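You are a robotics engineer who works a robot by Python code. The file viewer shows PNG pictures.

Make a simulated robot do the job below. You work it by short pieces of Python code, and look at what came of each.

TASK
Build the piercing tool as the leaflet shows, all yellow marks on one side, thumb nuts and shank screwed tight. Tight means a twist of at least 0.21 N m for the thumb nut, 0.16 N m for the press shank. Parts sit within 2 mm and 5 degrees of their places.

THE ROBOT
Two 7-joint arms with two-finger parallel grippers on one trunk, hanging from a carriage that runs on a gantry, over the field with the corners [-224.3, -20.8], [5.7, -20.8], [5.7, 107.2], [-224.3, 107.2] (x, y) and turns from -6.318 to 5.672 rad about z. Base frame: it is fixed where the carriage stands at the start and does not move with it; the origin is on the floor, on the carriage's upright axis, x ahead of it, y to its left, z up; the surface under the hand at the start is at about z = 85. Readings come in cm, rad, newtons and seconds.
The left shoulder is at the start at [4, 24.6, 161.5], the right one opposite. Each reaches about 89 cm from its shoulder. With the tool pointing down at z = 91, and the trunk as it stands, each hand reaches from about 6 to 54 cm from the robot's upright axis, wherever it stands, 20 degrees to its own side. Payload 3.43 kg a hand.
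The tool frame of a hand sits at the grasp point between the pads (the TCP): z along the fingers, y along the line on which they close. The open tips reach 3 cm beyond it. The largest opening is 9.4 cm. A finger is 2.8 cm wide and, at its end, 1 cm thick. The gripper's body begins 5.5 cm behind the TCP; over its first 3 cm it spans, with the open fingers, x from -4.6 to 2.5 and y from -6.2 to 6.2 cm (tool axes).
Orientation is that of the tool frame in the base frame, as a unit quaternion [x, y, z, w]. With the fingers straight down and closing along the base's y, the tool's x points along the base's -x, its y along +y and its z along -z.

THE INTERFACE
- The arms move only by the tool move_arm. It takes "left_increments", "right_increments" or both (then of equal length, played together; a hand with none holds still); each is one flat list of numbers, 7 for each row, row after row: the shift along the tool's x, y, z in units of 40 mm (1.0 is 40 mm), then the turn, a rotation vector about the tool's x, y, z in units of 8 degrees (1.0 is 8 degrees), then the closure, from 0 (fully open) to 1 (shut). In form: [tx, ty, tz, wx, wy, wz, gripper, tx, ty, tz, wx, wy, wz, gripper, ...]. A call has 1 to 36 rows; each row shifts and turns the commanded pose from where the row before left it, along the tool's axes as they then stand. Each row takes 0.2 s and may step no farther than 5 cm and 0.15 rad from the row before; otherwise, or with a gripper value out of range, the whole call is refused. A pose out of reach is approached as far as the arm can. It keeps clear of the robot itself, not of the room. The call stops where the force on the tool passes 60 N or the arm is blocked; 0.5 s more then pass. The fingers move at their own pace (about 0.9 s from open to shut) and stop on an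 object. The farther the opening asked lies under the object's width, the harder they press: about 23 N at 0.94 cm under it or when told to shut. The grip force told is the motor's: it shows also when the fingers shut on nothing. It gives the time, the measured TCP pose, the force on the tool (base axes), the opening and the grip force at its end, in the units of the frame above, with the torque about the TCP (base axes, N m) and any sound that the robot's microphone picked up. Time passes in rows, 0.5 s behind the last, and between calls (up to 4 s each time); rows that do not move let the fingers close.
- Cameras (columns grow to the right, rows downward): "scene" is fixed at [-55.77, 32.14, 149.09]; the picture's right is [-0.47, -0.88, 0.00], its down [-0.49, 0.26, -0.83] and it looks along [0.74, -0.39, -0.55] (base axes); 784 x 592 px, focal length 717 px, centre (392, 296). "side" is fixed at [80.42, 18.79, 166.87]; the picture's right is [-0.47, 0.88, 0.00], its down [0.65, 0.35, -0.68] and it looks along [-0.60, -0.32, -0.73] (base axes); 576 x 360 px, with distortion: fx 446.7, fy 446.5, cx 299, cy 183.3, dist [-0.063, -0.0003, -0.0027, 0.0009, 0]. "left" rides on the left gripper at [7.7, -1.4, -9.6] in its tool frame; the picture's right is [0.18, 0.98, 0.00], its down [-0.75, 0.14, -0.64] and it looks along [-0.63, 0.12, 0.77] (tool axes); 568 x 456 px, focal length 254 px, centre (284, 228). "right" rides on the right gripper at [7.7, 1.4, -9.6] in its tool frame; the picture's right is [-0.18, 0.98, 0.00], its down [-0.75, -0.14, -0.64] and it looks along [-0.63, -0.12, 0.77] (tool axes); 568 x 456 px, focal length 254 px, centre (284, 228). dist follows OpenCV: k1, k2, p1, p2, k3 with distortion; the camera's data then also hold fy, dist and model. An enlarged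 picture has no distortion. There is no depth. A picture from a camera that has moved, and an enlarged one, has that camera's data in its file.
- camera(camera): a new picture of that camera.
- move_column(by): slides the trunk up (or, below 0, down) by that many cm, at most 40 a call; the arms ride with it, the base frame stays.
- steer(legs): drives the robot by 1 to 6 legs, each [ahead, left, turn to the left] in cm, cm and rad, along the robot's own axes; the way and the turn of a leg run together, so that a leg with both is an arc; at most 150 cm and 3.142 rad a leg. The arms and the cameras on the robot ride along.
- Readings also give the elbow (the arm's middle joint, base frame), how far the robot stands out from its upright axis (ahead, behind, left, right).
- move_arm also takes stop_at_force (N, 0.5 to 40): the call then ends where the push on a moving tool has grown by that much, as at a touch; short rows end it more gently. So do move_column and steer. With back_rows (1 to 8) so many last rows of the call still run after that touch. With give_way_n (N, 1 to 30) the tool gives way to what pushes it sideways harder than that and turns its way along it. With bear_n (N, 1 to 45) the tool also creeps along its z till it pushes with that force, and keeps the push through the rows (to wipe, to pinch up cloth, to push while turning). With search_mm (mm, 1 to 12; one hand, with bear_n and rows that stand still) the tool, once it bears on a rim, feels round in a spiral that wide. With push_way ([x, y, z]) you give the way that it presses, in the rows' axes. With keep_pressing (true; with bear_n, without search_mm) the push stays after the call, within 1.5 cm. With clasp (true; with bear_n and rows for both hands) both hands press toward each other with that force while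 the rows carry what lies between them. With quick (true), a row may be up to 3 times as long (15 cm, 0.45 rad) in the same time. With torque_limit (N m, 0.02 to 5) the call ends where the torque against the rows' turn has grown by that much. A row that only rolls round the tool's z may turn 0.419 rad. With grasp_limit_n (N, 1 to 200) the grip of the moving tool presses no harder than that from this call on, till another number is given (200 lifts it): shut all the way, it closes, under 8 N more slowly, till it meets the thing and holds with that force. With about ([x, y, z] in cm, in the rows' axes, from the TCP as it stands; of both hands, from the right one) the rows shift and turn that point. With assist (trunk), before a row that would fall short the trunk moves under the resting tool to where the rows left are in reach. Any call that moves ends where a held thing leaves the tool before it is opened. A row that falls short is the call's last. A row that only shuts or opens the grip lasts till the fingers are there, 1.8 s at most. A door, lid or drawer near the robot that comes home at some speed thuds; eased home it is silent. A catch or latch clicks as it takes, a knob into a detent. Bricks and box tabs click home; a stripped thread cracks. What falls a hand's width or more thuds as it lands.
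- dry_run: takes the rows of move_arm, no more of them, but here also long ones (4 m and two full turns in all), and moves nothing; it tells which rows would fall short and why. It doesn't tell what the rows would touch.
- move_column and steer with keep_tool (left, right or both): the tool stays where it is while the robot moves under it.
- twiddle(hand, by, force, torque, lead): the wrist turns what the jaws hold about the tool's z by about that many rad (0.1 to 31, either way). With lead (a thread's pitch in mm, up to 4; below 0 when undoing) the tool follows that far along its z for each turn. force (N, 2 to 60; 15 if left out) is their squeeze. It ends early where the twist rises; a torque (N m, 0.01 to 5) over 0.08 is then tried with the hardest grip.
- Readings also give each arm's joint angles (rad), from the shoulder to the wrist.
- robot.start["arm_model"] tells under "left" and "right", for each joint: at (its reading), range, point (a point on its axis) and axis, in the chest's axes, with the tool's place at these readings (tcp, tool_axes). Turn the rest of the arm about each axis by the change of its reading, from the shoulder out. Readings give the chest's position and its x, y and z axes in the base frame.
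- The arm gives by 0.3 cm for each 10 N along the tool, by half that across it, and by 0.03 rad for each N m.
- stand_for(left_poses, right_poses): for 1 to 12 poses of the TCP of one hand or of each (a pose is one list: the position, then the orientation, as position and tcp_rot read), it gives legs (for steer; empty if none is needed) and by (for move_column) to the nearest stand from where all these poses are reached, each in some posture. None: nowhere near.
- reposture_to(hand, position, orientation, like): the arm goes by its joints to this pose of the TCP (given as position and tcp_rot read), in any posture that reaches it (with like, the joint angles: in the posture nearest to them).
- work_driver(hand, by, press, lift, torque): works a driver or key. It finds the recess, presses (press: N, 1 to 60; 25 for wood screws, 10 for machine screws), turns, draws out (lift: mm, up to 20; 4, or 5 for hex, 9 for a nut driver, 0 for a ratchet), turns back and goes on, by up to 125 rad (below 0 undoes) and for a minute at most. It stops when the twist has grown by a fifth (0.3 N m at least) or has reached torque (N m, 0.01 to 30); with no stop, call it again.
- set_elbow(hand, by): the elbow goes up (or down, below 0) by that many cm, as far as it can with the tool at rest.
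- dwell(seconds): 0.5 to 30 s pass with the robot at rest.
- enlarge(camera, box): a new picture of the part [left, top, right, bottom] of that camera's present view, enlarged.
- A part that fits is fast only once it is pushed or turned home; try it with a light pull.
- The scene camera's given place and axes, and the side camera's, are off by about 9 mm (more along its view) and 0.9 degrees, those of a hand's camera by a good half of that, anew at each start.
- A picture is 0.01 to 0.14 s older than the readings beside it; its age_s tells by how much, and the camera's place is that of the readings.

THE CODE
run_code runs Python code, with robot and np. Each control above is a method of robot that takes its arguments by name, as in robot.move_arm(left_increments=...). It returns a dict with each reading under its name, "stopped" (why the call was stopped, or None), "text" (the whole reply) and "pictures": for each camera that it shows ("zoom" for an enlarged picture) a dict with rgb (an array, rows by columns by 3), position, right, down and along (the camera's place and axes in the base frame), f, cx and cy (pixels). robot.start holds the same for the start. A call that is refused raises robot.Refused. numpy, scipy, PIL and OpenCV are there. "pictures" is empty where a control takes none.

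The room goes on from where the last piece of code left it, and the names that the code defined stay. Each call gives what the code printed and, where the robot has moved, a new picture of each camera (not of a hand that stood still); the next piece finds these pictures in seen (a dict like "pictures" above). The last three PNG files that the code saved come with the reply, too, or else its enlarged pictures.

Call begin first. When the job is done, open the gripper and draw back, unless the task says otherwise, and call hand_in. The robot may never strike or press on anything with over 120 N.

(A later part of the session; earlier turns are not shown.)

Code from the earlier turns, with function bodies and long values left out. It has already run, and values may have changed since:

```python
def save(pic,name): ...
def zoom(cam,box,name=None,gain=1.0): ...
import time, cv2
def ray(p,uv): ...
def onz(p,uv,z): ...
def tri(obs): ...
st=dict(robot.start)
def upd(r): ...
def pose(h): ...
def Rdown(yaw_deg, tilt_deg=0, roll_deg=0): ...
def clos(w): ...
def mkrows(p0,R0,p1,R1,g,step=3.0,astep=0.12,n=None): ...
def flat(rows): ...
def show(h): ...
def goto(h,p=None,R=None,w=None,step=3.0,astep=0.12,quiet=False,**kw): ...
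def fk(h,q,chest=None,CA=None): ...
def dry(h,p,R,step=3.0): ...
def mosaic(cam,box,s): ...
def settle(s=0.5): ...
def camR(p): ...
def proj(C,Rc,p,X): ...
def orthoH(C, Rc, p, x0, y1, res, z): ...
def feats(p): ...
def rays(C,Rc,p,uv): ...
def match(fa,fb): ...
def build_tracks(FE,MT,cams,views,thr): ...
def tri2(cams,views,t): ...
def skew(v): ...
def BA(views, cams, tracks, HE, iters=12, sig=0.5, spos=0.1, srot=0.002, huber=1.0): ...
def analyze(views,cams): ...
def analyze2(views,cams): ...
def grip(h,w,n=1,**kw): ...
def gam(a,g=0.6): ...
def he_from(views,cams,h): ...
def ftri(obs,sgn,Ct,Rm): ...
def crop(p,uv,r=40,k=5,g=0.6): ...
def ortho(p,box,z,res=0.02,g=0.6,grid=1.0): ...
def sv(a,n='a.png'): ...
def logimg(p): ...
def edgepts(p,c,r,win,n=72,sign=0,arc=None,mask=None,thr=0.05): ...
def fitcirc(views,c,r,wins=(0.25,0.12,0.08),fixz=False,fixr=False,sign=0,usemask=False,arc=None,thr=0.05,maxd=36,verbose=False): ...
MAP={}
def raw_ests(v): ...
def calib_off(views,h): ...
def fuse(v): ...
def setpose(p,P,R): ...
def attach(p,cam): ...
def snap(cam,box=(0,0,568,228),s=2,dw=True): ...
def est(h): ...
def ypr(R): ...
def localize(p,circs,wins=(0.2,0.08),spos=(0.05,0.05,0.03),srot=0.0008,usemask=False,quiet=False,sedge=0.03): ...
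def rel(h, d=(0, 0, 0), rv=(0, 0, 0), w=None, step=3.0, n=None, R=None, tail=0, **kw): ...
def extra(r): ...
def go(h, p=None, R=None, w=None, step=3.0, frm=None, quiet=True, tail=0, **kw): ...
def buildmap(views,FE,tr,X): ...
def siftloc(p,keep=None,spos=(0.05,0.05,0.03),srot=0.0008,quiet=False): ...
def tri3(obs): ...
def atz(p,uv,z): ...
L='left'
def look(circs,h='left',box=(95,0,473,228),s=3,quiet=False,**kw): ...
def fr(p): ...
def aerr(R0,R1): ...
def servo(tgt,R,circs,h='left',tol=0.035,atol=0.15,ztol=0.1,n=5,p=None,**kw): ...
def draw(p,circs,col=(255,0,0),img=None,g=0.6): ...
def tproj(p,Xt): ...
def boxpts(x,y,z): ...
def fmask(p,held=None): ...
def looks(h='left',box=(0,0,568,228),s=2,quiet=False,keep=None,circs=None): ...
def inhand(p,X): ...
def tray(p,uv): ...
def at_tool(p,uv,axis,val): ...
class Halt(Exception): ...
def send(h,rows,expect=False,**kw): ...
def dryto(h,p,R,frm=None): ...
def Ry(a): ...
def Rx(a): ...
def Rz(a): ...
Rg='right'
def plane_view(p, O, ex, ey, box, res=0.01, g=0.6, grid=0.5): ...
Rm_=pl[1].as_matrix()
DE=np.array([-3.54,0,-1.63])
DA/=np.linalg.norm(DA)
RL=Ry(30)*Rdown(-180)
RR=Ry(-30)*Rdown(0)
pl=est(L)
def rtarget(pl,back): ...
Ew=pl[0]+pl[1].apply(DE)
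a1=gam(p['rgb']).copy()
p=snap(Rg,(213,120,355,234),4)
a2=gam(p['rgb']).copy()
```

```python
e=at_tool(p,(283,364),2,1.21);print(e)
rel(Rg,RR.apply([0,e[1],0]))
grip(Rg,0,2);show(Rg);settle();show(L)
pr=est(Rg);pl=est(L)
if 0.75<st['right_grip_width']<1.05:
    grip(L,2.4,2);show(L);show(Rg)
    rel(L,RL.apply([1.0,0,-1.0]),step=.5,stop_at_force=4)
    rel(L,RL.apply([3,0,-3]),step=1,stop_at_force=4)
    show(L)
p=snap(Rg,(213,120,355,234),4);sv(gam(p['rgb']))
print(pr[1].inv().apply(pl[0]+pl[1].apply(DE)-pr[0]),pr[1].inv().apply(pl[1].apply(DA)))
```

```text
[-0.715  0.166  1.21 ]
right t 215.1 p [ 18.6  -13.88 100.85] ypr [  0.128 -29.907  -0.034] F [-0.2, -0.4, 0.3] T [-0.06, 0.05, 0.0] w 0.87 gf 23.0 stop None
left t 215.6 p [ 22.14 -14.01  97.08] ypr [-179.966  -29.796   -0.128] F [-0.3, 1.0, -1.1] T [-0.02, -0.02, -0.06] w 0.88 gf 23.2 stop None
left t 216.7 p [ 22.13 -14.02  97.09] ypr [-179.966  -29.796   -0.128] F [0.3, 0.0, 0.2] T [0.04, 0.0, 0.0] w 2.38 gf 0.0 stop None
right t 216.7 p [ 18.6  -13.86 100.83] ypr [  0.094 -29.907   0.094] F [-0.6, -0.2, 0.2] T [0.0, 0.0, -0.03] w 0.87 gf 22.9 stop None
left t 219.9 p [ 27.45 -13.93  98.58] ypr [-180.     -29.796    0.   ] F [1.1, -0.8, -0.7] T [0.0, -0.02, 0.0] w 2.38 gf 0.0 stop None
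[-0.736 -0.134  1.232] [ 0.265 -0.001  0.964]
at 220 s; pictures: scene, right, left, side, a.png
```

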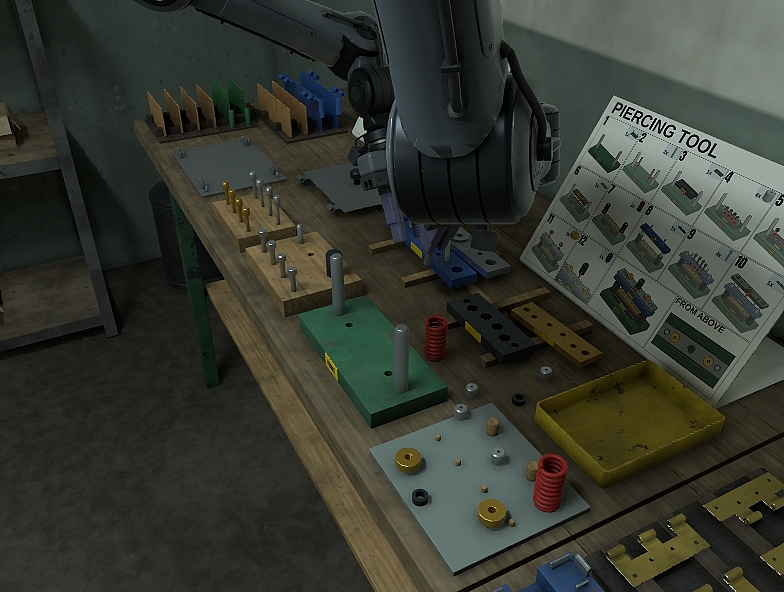

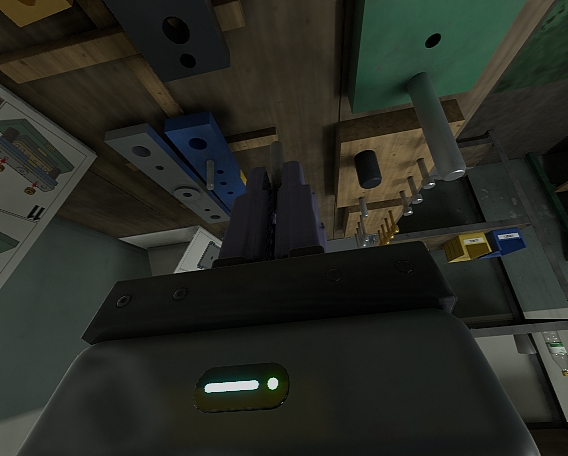

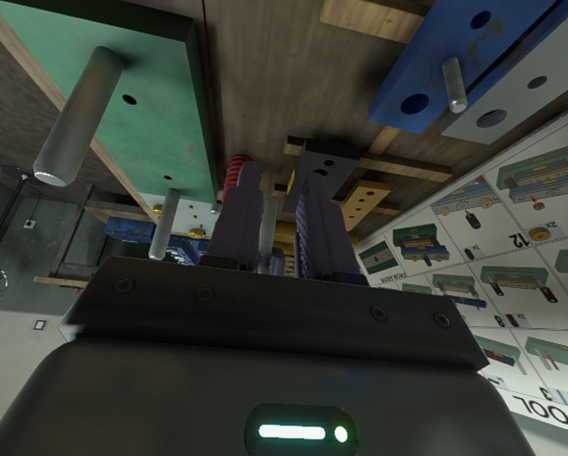

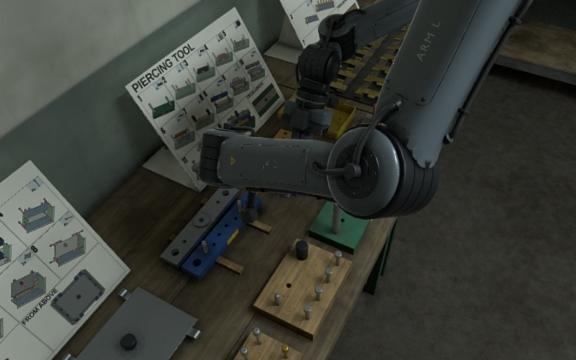

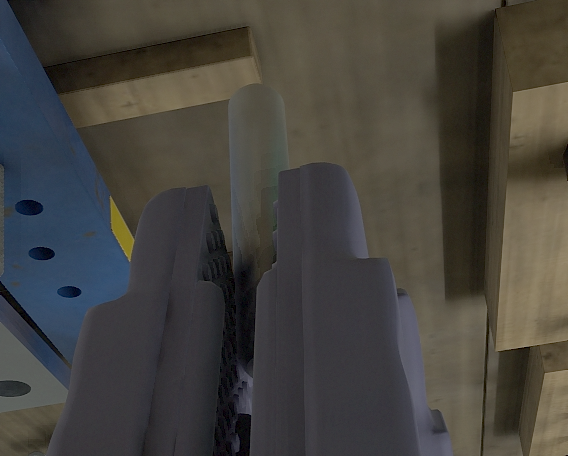

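```python
def ring(c,ax,r,n=60):
    ax=np.array(ax,float);ax/=np.linalg.norm(ax);u=np.cross([0,1,0],ax);u/=np.linalg.norm(u);v=np.cross(ax,u);th=np.linspace(0,2*np.pi,n,endpoint=False)
    return np.array(c)+r*(np.cos(th)[:,None]*u+np.sin(th)[:,None]*v)
def dots(a,uv,col=(255,0,0),rad=5):
    for u in np.reshape(uv,(-1,2)): cv2.circle(a,(int(round(u[0]*8)),int(round(u[1]*8))),rad,col,-1,cv2.LINE_AA,3)
    return a
def hullpts(uv,n=200):
    H=cv2.convexHull(uv.astype(np.float32))[:,0].astype(float);H=np.vstack([H,H[:1]]);s=np.r_[0,np.cumsum(np.linalg.norm(np.diff(H,axis=0),axis=1))]
    t=np.linspace(0,s[-1],n,endpoint=False);return np.stack([np.interp(t,s,H[:,0]),np.interp(t,s,H[:,1])],1)
def pinmodel(tip,ax,prof): return np.vstack([ring(np.array(tip)-s*np.array(ax),ax,r) for s,r in prof])
DOWP=[(0,.37),(.2,.5),(4,.5)]
AX=np.array([.265,0,.964]);TIP=np.array([-.73,0,1.22])+6.0*AX
go(L,[36,-14,104],Rdown(-150));go(L,[46,-8,103],Rdown(-90),quiet=False)
RV=Ry(-15.4)*Rdown(0);print(RV.apply(AX))
h2=MAP['dh2']
go(Rg,[14,-13,103],RV)
go(Rg,[14,-1.4,101],RV,stop_at_force=4)
tg=np.array([h2[0],h2[1],h2[2]+2.0])-RV.apply(TIP);print(tg)
go(Rg,[14,-1.4,tg[2]],RV,stop_at_force=4)
go(Rg,tg,RV,stop_at_force=4,quiet=False)
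p=look(['dh2'],Rg,box=(237,105,331,181),s=6)
a=draw(p,['dh2']);dots(a,hullpts(tproj(p,pinmodel(TIP,AX,DOWP))),(255,255,0));sv(a)
```

```text
left t 224.4 p [ 45.82  -7.7  103.13] ypr [-89.999   0.243   0.243] F [-0.5, -0.1, 0.1] T [0.01, 0.01, -0.02] w 2.38 gf 0.0 stop None
[ 0.001  0.    -1.   ]
[20.252 -1.388 96.429]
right t 235.6 p [20.3  -1.17 96.31] ypr [  0.118 -15.515  -0.016] F [0.9, -1.0, -0.3] T [0.02, -0.01, -0.02] w 0.87 gf 23.2 stop None
  loc 1 circles, inl 72/72 corr [-0.111  0.034 -0.026] [0.004 0.015 0.   ] -> P [20.153 -1.241 96.429] ypr [  0.186 -15.523  -0.032]
at 236 s; pictures: scene, right, left, side, a.png
```

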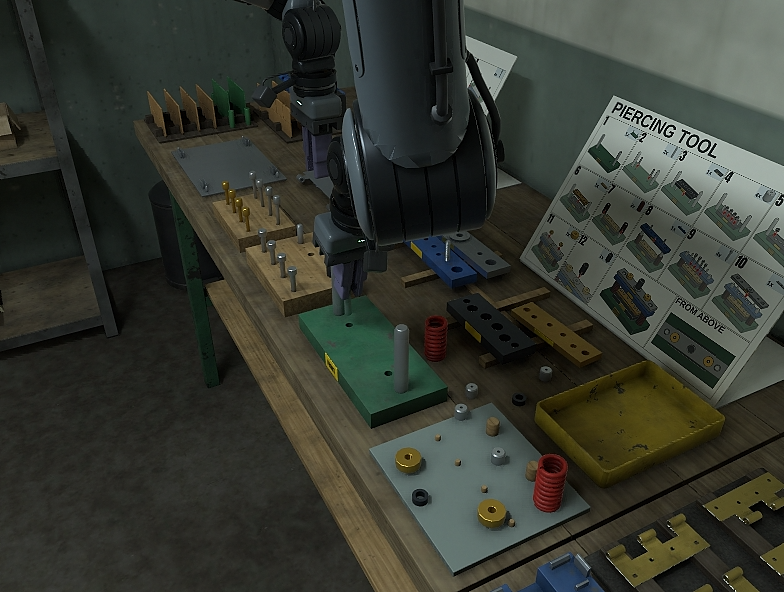

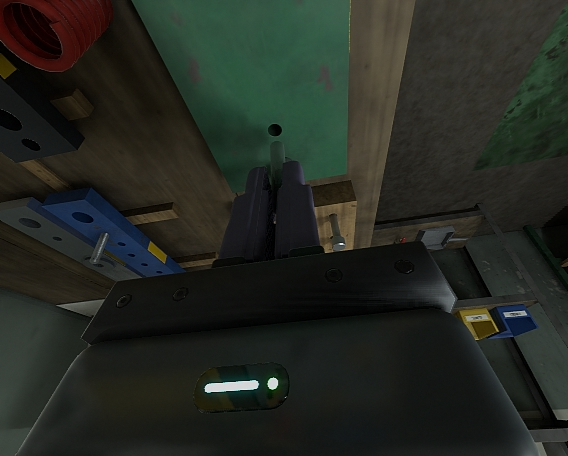

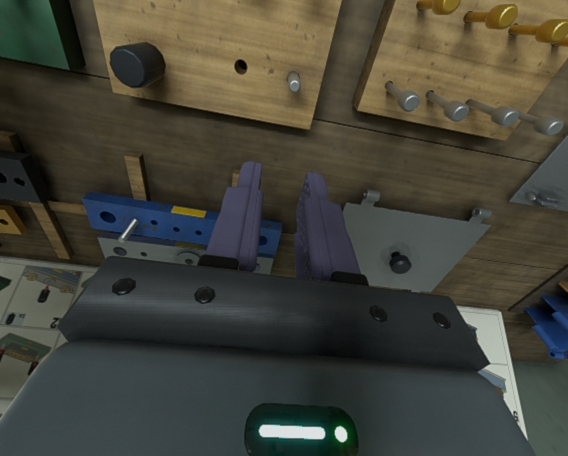

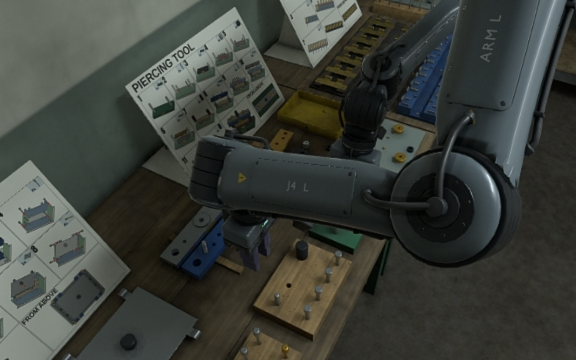

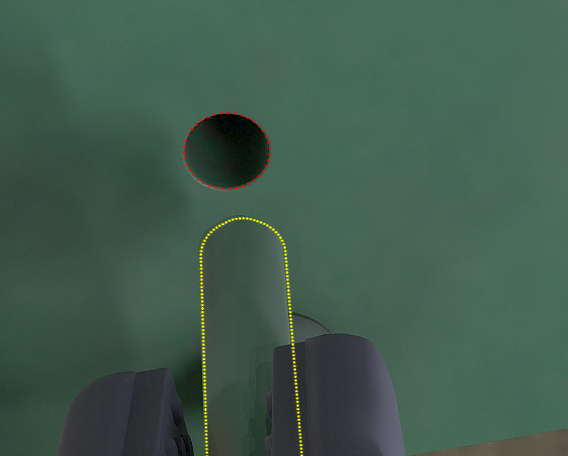

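```python
TIP=TIP+[0,-0.02,0]
tg=np.array([h2[0],h2[1],h2[2]+0.6])-RV.apply(TIP)
p=servo(tg,RV,['dh2'],Rg,tol=0.05,atol=0.3,ztol=0.15,p=p,box=(237,105,331,181),s=6)
a=draw(p,['dh2']);dots(a,hullpts(tproj(p,pinmodel(TIP,AX,DOWP))),(255,255,0))
def tipw(h,T):
    P,R=est(h);return P+R.apply(T)
e=tg-p['P']
r=rel(Rg,(e[0],e[1],-1.2),step=0.15,stop_at_force=5,expect=True);show(Rg);print(tipw(Rg,TIP)-h2[:3])
p=snap(Rg,(237,105,331,181),6);sv(np.hstack([a,gam(p['rgb'])]))
```

```text
servo err [ 0.099 -0.127 -1.4  ] [ 0.03   0.123 -0.177] F [0.4, 0.2, -0.3]
   servo err [-0.056 -0.07   0.054] [ 0.001  0.086 -0.114] F [0.0, -0.6, -0.9]
   servo err [0.008 0.046 0.003] [ 0.003  0.104 -0.133] F [-0.4, 0.2, -1.3]
right t 240.3 p [20.41 -1.35 93.78] ypr [  0.086 -15.174   0.22 ] F [-0.3, -0.6, -1.0] T [0.0, -0.01, 0.0] w 0.87 gf 22.6 stop None
[ 0.031 -0.041 -0.653]
at 241 s; pictures: scene, right, side, a.png
```

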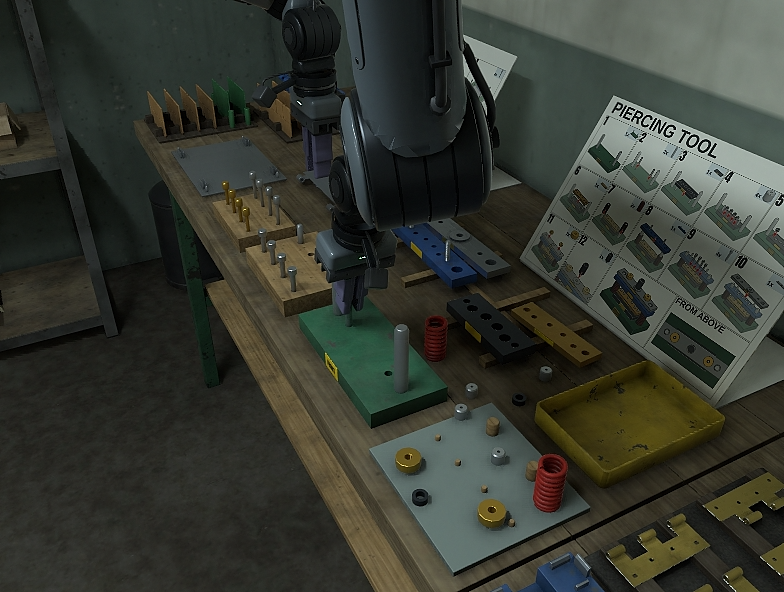

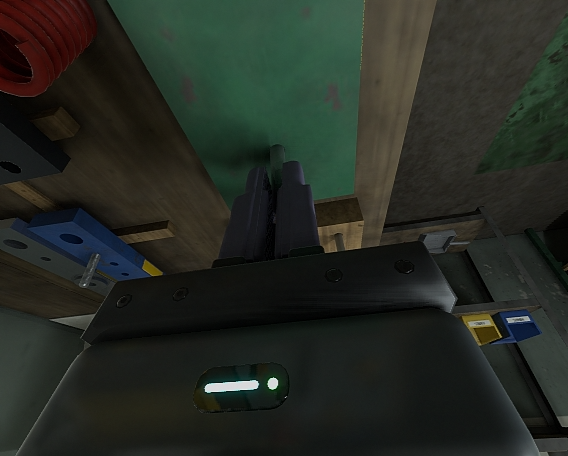

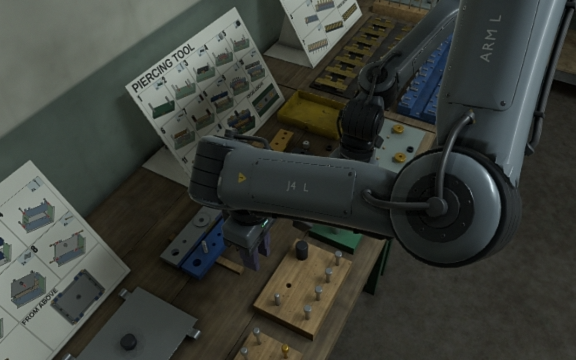

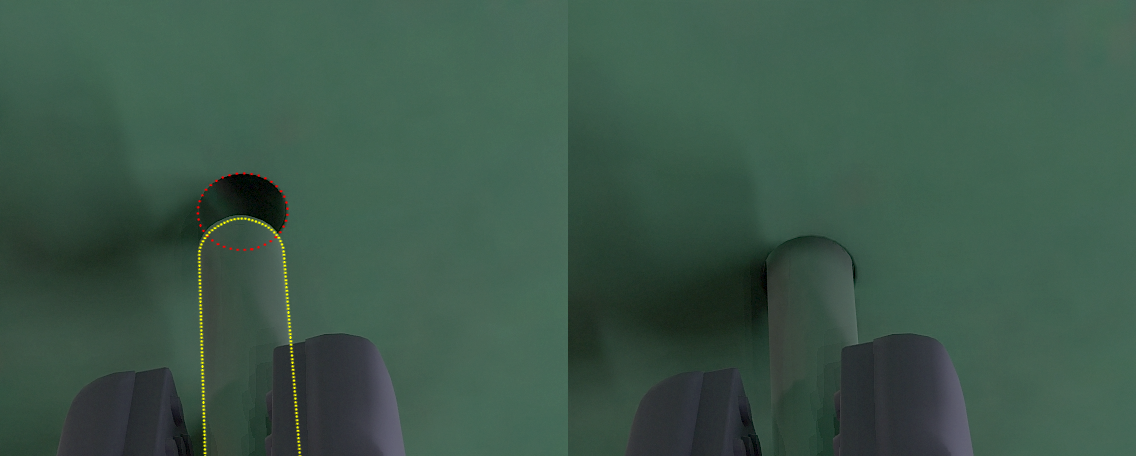

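```python
def meanF(h,s=0.6):
    settle(s);return np.array(st[h+'_ft_force'])
r=rel(Rg,(0,0,-2.0),step=0.15,stop_at_force=5,expect=True);show(Rg);print(tipw(Rg,TIP)-h2[:3],meanF(Rg))
p=snap(Rg,(237,125,331,201),6);sv(gam(p['rgb']))
```

```text
>> stopped in row 9 (right hand): the force on the tool changed by as much as was asked; the commanded pose now lies on the row's line, as far along as the tool got
right t 243.1 p [20.3  -1.35 92.83] ypr [  0.086 -15.174   0.22 ] F [0.2, 0.6, -0.5] T [0.03, -0.02, 0.0] w 0.87 gf 23.1 stop stopped in row 9 (right hand): the force on the tool changed by as much as was asked; the commanded pose now lies on the row's line, as far along as the tool got
[ 0.013 -0.028 -1.52 ] [ 1.9 -0.3 -0.9]
at 244 s; pictures: scene, right, side, a.png
```

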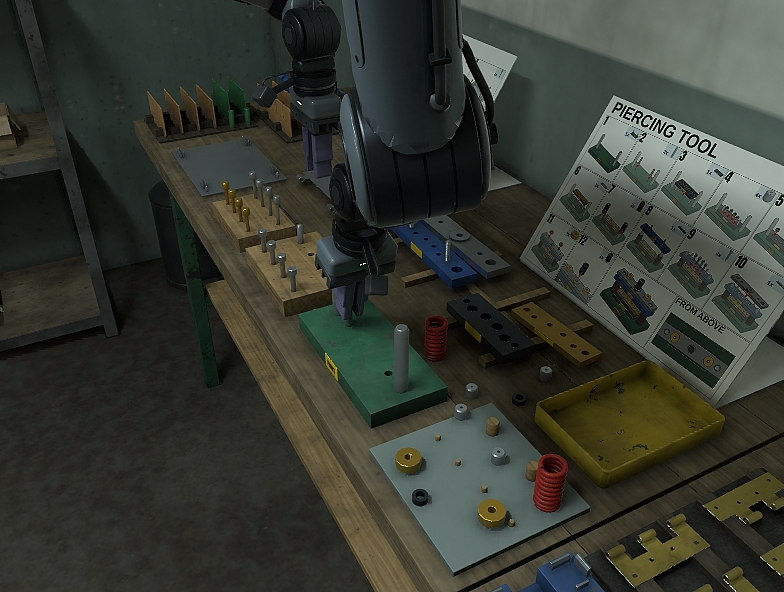

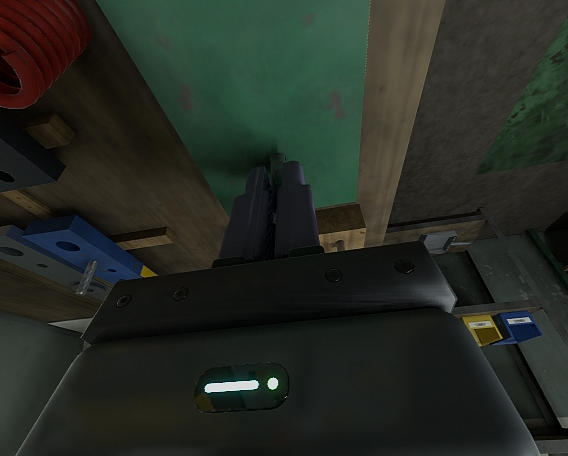

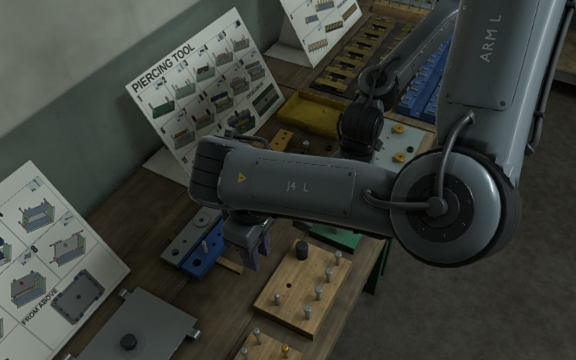

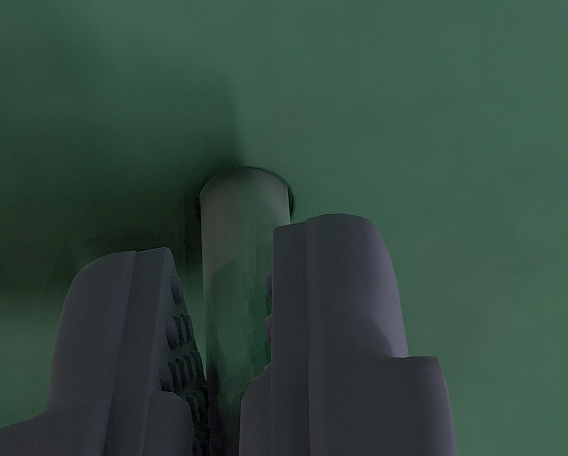

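```python
grip(Rg,2.6,2)
rel(Rg,(-0.6,0,3),step=1,stop_at_force=4)
W=[look(['dh2'],Rg,box=(213,90,355,204),s=4,quiet=True)]
rel(Rg,(-2,0,4),step=1,stop_at_force=5)
go(Rg,[15,-6,103],Rdown(-60))
p=looks(Rg);W=[p]
go(Rg,[14,-4,103],Rdown(-120));p=looks(Rg);W.append(p)
x,q=fitcirc(W,[21.28,-1.39,91.9],.37,wins=(.15,.06));print(x,q)
sv(np.hstack([ortho(w,(17,28,-5,2),91.9,0.02) for w in W]))
```

```text
sift 288 med 0.34 corr [ 0.003  0.009 -0.006] [ 0.045  0.045 -0.039] -> P [ 15.021  -5.883 103.081] ypr [-59.999  -0.136  -0.224]
  sift 179 med 0.55 corr [-0.035  0.072 -0.005] [ 0.018 -0.006 -0.052] -> P [ 13.956  -3.919 103.04 ] ypr [-120.08     0.143   -0.5  ]
[21.244 -1.39  91.933  0.366] (144, 144, 0.0032)
at 255 s; pictures: scene, right, side, a.png
```

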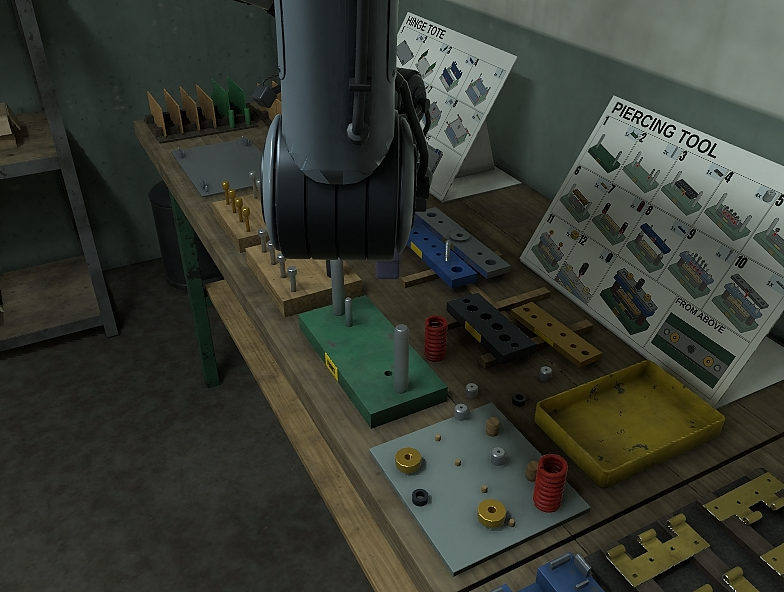

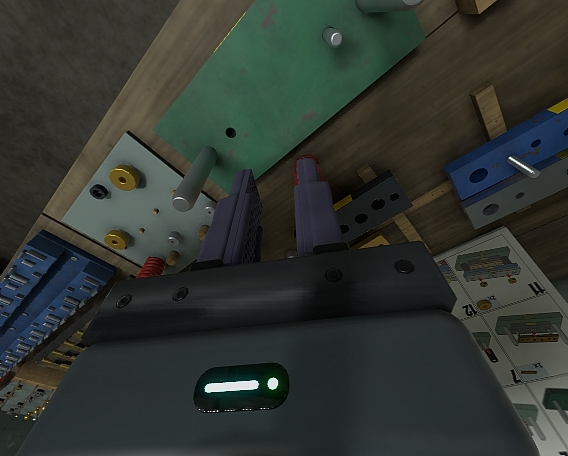

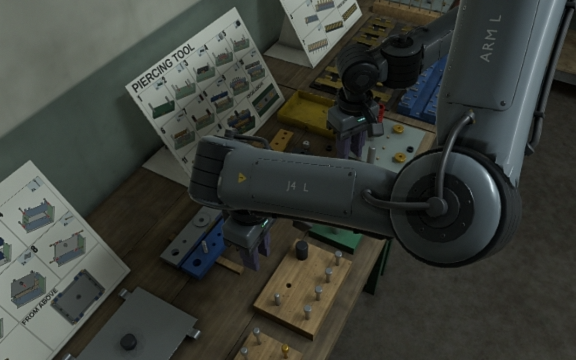

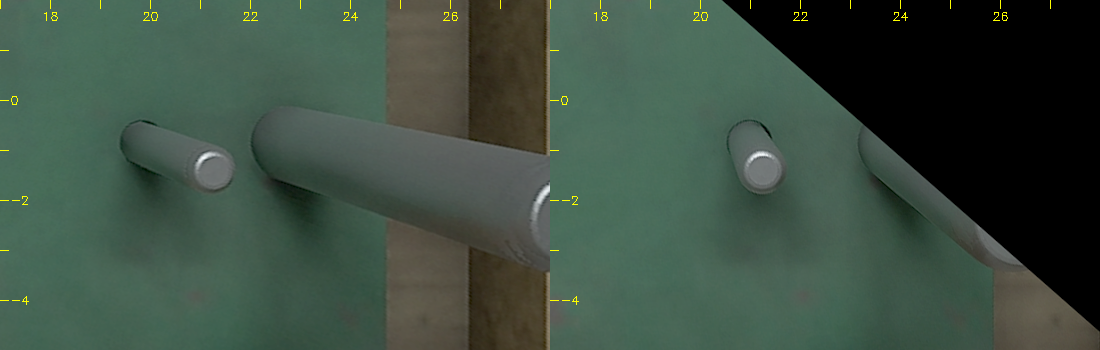

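```python
go(Rg,[0,-12,104],Rdown(-90));go(Rg,[-30,-12,104],Rdown(-90))
d=MAP['dow2'];R180=Rdown(-180)
go(L,[d[0],d[1],100],R180,w=2.6)
p=looks()
go(L,[d[0],d[1],95.5],R180,frm=fr(p),stop_at_force=5)
p=looks()
go(L,[d[0],d[1],92.6],R180,frm=fr(p),step=1,stop_at_force=4)
p=looks()
e=inhand(p,d[:3]);print('top in hand',e,aerr(p['Rt'],R180))
if abs(e[1])>0.05 or np.abs(aerr(p['Rt'],R180)).max()>0.25:
    go(L,[d[0],d[1],92.6],R180,frm=fr(p));p=looks();print('top in hand',inhand(p,d[:3]),aerr(p['Rt'],R180))
sv(draw(p,['dow2']))
```

```text
sift 107 med 0.41 corr [-0.09   0.047  0.049] [ 0.01   0.021 -0.061] -> P [ 46.051  -3.927 100.075] ypr [179.958  -0.134   0.18 ]
  sift 46 med 0.46 corr [-0.062  0.045  0.05 ] [-0.013  0.01  -0.001] -> P [46.205 -3.983 95.426] ypr [179.972   0.078  -0.295]
  sift 19 med 0.90 corr [-0.02  -0.     0.039] [ 0.001  0.007 -0.016] -> P [46.094 -3.794 92.651] ypr [-179.987   -0.144    0.101]
top in hand [0.048 0.108 1.332] [ 0.101 -0.144 -0.013]
  sift 24 med 0.97 corr [-0.022  0.051  0.066] [-0.    -0.     0.015] -> P [46.151 -3.945 92.649] ypr [-179.985   -0.118    0.086]
top in hand [-0.01  -0.043  1.331] [ 0.086 -0.118 -0.015]
at 269 s; pictures: scene, right, left, side, a.png
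```

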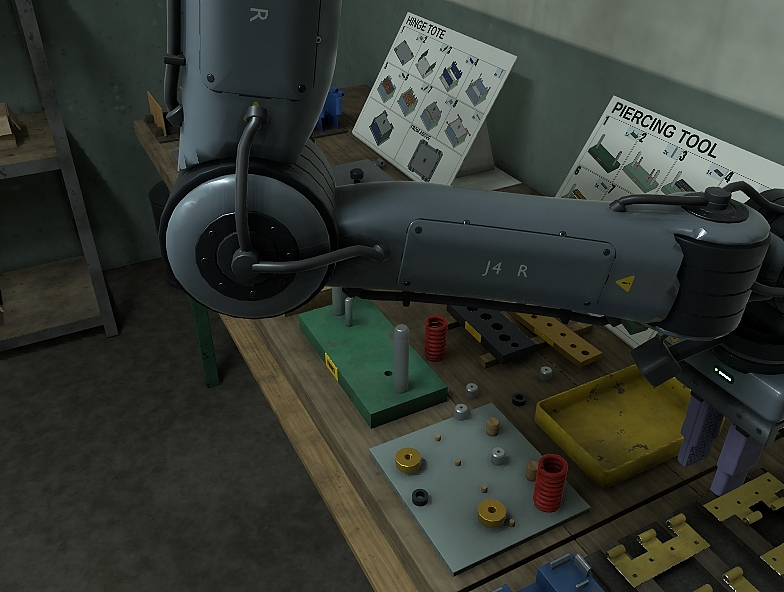

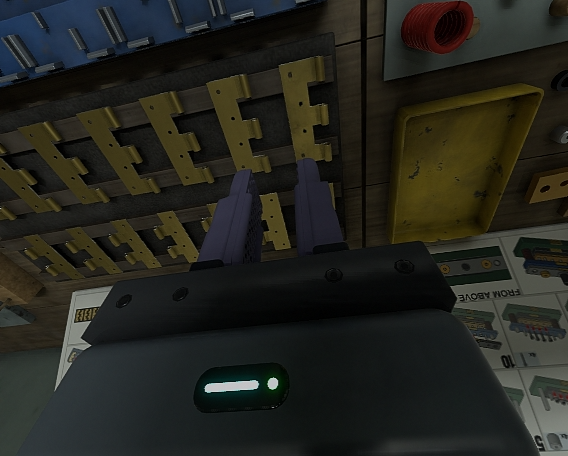

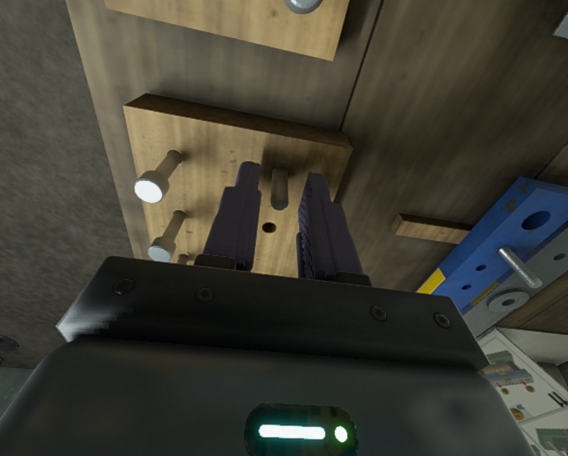

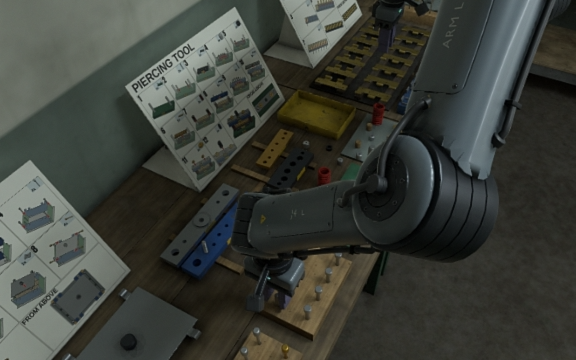

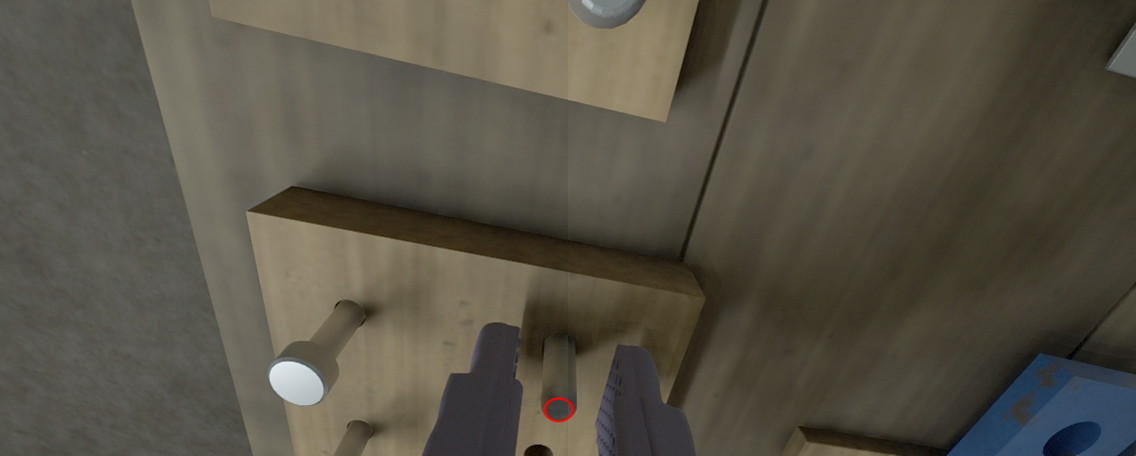

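```python
grip(L,0,2);show(L)
e=inhand(p,d[:3]);AX=p['Rt'].inv().apply([0,0,-1]);AX[1]=0;TIP=np.array([e[0],0,e[2]])+6.0*AX
rel(L,(0,0,3.5),step=0.5,stop_at_force=8);show(L)
go(L,[46,-6,101],R180,stop_at_force=8)
for w in([40,-13,101.5],[17,-13,102],[15,-1.4,102]):
    print(dryto(L,w,R180));go(L,w,R180)
h1=MAP['dh1']
tg=np.array([h1[0],h1[1],h1[2]+2.0])-R180.apply(TIP)
go(L,[11,-1.4,tg[2]+1],R180,stop_at_force=4)
go(L,tg,R180,stop_at_force=4,quiet=False)
p=look(['dh1'],L,box=(237,115,331,191),s=6)
a=draw(p,['dh1']);dots(a,hullpts(tproj(p,pinmodel(TIP,AX,DOWP))),(255,255,0));sv(a);print(TIP,AX)
```

```text
left t 269.8 p [46.24 -3.78 92.65] ypr [-180.       0.229    0.229] F [0.2, 0.2, -0.1] T [-0.01, -0.01, 0.01] w 0.87 gf 23.0 stop None
left t 271.7 p [46.21 -3.68 96.09] ypr [-180.       0.229    0.229] F [0.0, -0.6, -1.1] T [0.01, -0.01, -0.01] w 0.87 gf 22.9 stop None
every row is in reach
every row is in reach
every row is in reach
left t 283.3 p [ 9.25 -1.25 96.88] ypr [179.771   0.      0.115] F [0.8, 0.6, 0.0] T [0.01, -0.02, 0.02] w 0.87 gf 23.6 stop None
  loc 1 circles, inl 64/72 corr [-0.052  0.062  0.011] [ 0.008  0.008 -0.   ] -> P [ 9.135 -1.186 96.829] ypr [179.898  -0.034   0.088]
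[0.003 0.    7.331] [0.002 0.    1.   ]
at 284 s; pictures: scene, left, side, a.png
```

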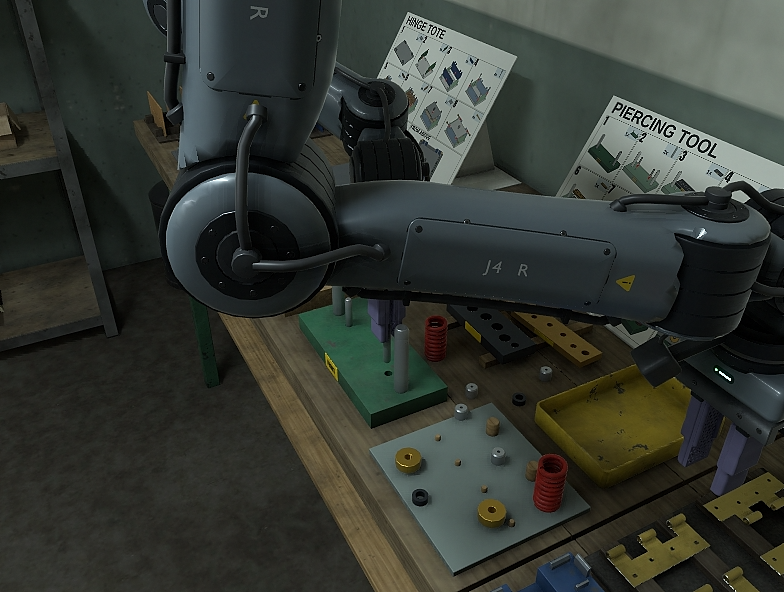

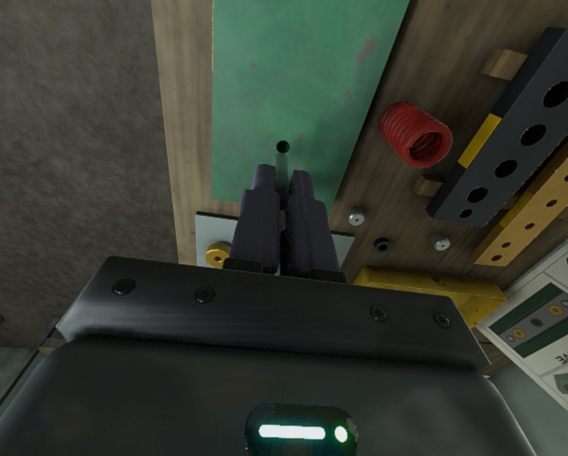

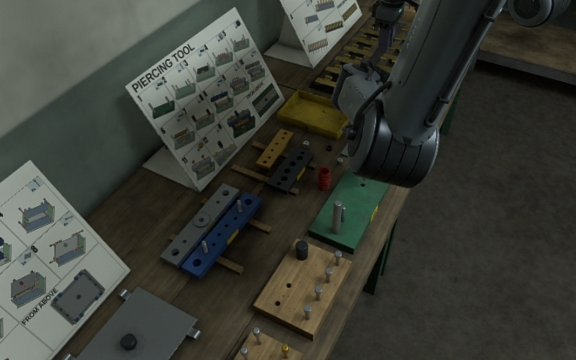

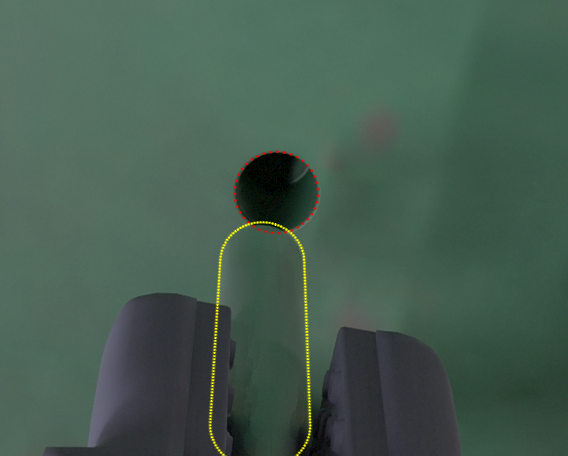

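```python
tg=np.array([h1[0],h1[1],h1[2]+0.9])-R180.apply(TIP)
go(L,tg,R180,frm=fr(p),stop_at_force=4)
p=look(['dh1'],L,box=(237,115,331,191),s=6);print(tg-p['P'])
a=draw(p,['dh1'],g=0.5);dots(a,hullpts(tproj(p,pinmodel(TIP,AX,DOWP)),80),(255,255,0),4)
sv(cv2.resize(a[130:360,170:370],None,fx=3,fy=3,interpolation=cv2.INTER_CUBIC))
```

```text
loc 1 circles, inl 44/48 corr [-0.054  0.058  0.006] [ 0.007  0.006 -0.   ] -> P [ 9.03  -1.294 95.551] ypr [179.931  -0.014   0.057]
[ 0.064 -0.088  0.113]
at 285 s; pictures: scene, left, side, a.png
```

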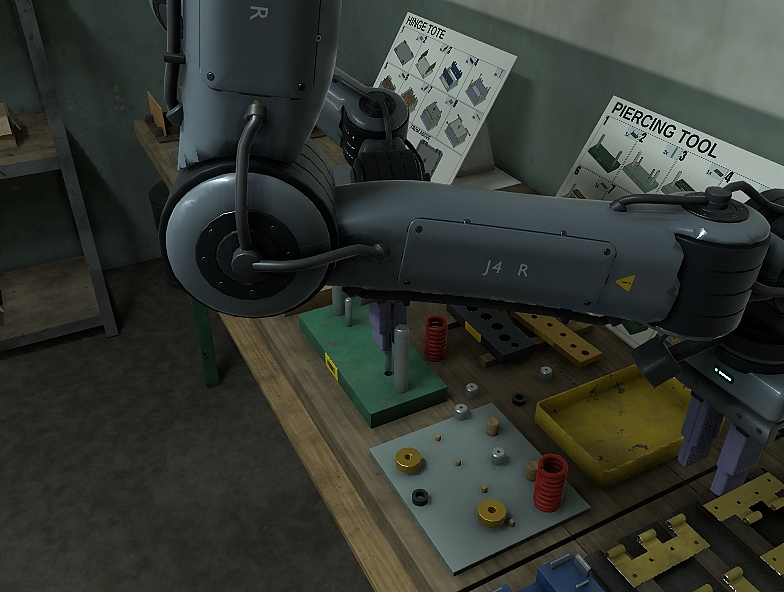

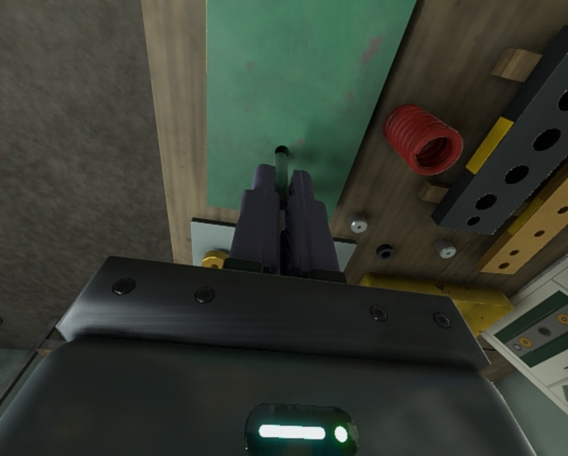

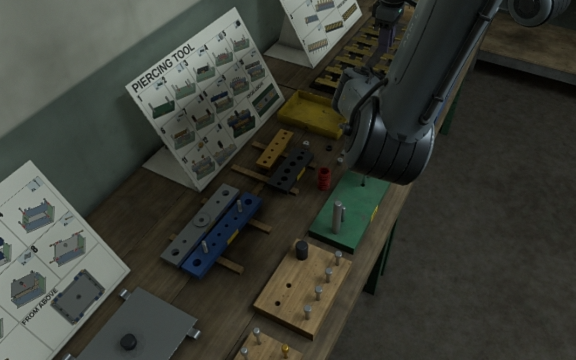

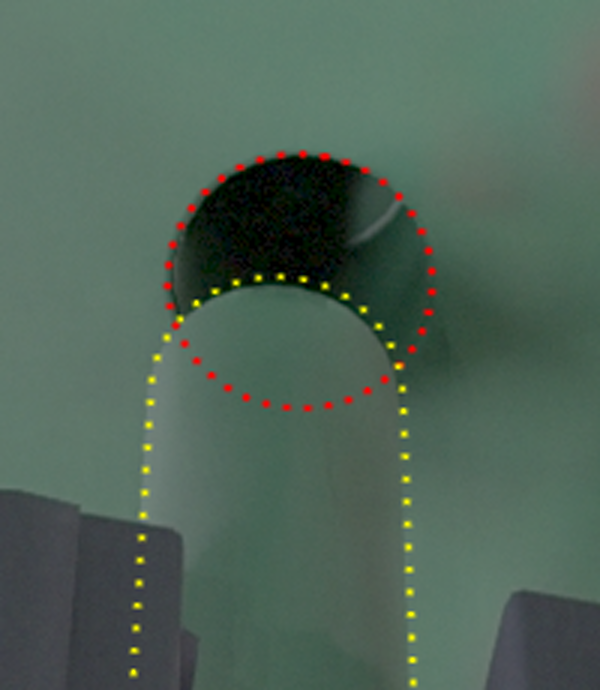

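```python
TIP=TIP+[-0.025,-0.015,0]
tg=np.array([h1[0],h1[1],h1[2]+0.7])-R180.apply(TIP)
p=servo(tg,R180,['dh1'],L,tol=0.05,atol=0.3,ztol=0.2,p=p,box=(237,115,331,191),s=6,n=4)
e=tg-p['P']
r=rel(L,(0,0,-2.6),step=0.15,stop_at_force=5,expect=True);show(L);dep=tipw(L,TIP)-h1[:3];print(dep,meanF(L))
if dep[2]<-1.3:
    grip(L,2.6,2);rel(L,(0,0,3),step=1,stop_at_force=4);rel(L,(1,0,5),step=1.5,stop_at_force=5)
    go(L,[15,-5,103],Rdown(-130));W=[looks()]
    go(L,[15,-6,103],Rdown(-70));W.append(looks())
    for k in('dh1','dh2'):
        x,q=fitcirc(W,[*MAP[k][:2],91.9],.37,wins=(.15,.06));print(x,q);MAP[k+'top']=x
    sv(draw(W[1],['dh1top','dh2top']))
```

```text
servo err [ 0.089 -0.103 -0.087] [ 0.057 -0.014  0.069] F [0.0, 0.2, -0.4]
   servo err [-0.037  0.083  0.035] [0.052 0.003 0.082] F [0.3, -0.2, -0.9]
   servo err [-0.01  -0.057 -0.057] [ 0.072 -0.014  0.112] F [0.7, 0.5, -0.9]
   servo err [-0.037 -0.     0.027] [-0.431 -0.099 -0.341] F [0.8, -0.1, 0.0]
   servo err [-0.003  0.006 -0.047] [0.052 0.019 0.066] F [0.1, -0.3, -0.6]
   >> stopped in row 18 (left hand): the force on the tool changed by as much as was asked; the commanded pose now lies on the row's line, as far along as the tool got
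left t 293.7 p [ 9.13 -1.41 93.27] ypr [179.885  -0.     -0.115] F [1.0, 0.3, 0.7] T [0.0, 0.01, 0.0] w 0.87 gf 22.5 stop stopped in row 18 (left hand): the force on the tool changed by as much as was asked; the commanded pose now lies on the row's line, as far along as the tool got
[-0.022 -0.063 -1.497] [ 0.8  2.2 -0.1]
  sift 222 med 0.52 corr [-0.029  0.066 -0.075] [ 0.    -0.011 -0.056] -> P [ 15.032  -4.926 103.09 ] ypr [-130.002    0.154   -0.014]
  sift 227 med 0.37 corr [ 0.006  0.022 -0.062] [ 0.008 -0.018 -0.026] -> P [ 14.959  -5.939 103.008] ypr [-70.214  -0.131  -0.473]
[ 9.075 -1.41  91.96   0.367] (144, 144, 0.0058)
[21.246 -1.389 91.926  0.371] (142, 144, 0.0073)
at 305 s; pictures: scene, left, side, a.png
```

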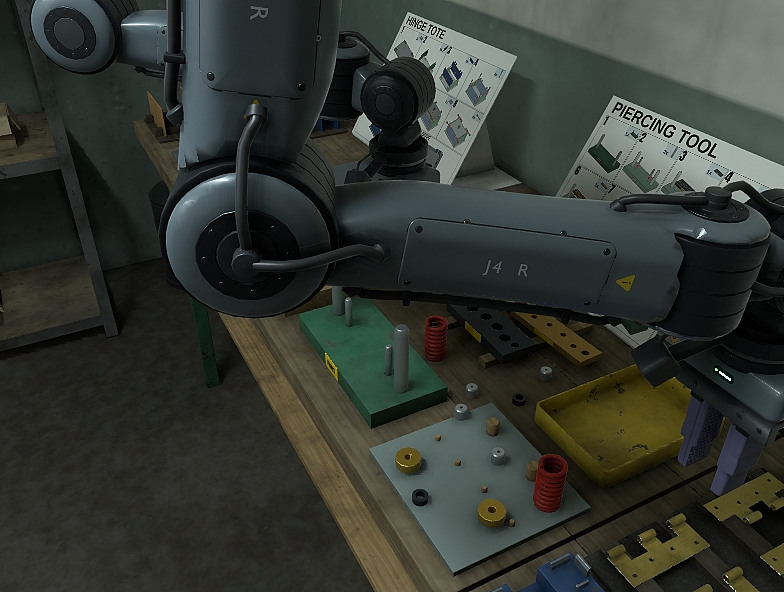

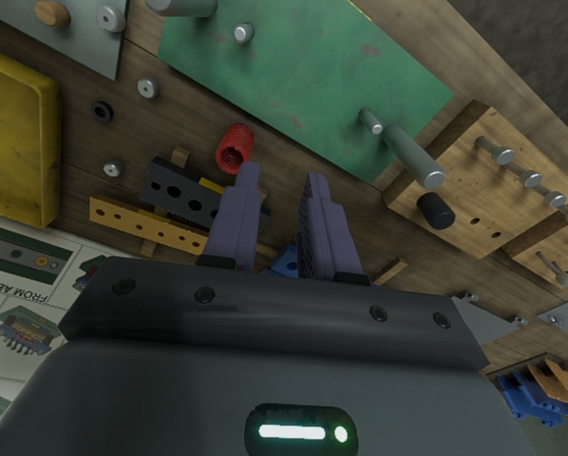

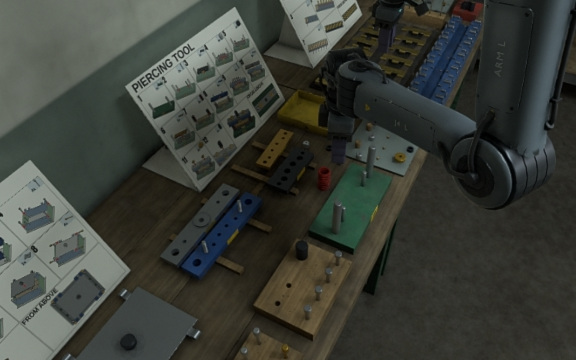

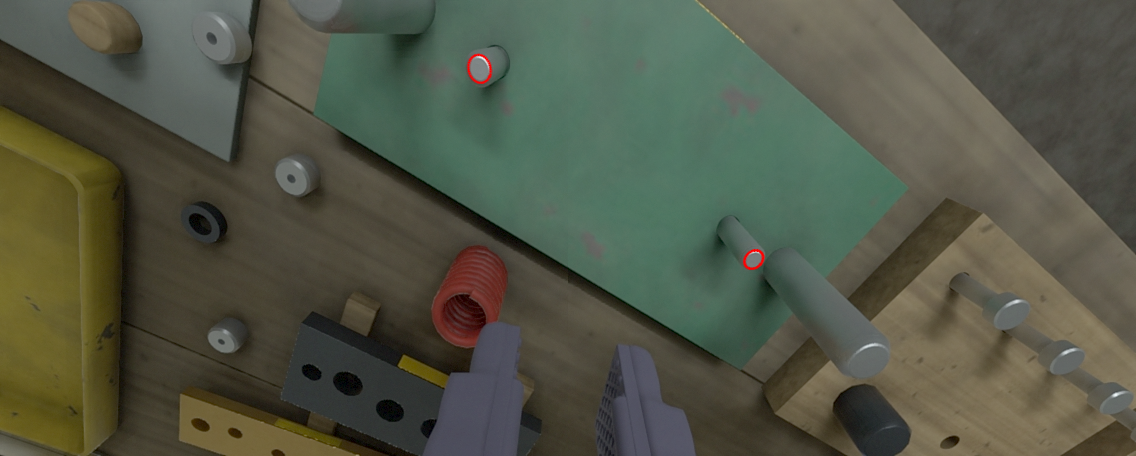

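```python
DIE=['die_a','die1','die2','die3','die4','die_b']
def partpose(a,b):
    A,B=MAP[a],MAP[b];return (A[:3]+B[:3])/2,np.degrees(np.arctan2(B[1]-A[1],B[0]-A[0]))
c,yw=partpose('die_a','die_b');print(c,yw)
R=Rdown(-180+yw)
go(L,[14,-16,101],Rdown(-130),w=6.6)
go(L,[c[0],c[1],96],R)
p=look(DIE,usemask=True)
go(L,[c[0],c[1],91.6],R,frm=fr(p),stop_at_force=5)
p=servo([c[0],c[1],91.6],R,DIE,tol=0.12,atol=0.3,ztol=0.2,usemask=True,n=2)
go(L,[c[0],c[1],89.5],R,frm=fr(p),step=0.5,stop_at_force=4)
p=servo([c[0],c[1],89.5],R,DIE,tol=0.07,atol=0.15,ztol=0.08,usemask=True,n=3)
sv(draw(p,DIE))
```

```text
[ 12.186 -19.362  87.765] 0.005143908398455268
  loc 6 circles, inl 378/432 corr [-0.048  0.053  0.04 ] [0.003 0.016 0.063] -> P [ 12.116 -19.303  95.985] ypr [179.998   0.329  -0.272]
   servo err [ 0.147  0.017 -0.065] [-0.09  -0.293  0.057] F [0.2, 0.4, -0.6]
   servo err [-0.081 -0.005  0.061] [0.104 0.12  0.049] F [-0.2, 0.9, 0.4]
   servo err [ 0.001  0.033 -0.06 ] [0.162 0.137 0.105] F [-0.4, -0.3, -0.1]
   servo err [ 0.005 -0.024  0.072] [-0.12  -0.278  0.054] F [0.3, 0.5, 0.8]
   servo err [-0.002  0.017 -0.004] [ 0.115  0.138 -0.433] F [0.3, 0.1, 0.3]
   servo err [-0.053 -0.075 -0.016] [0.156 0.104 0.046] F [0.4, -0.1, -0.6]
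at 318 s; pictures: scene, left, side, a.png
```

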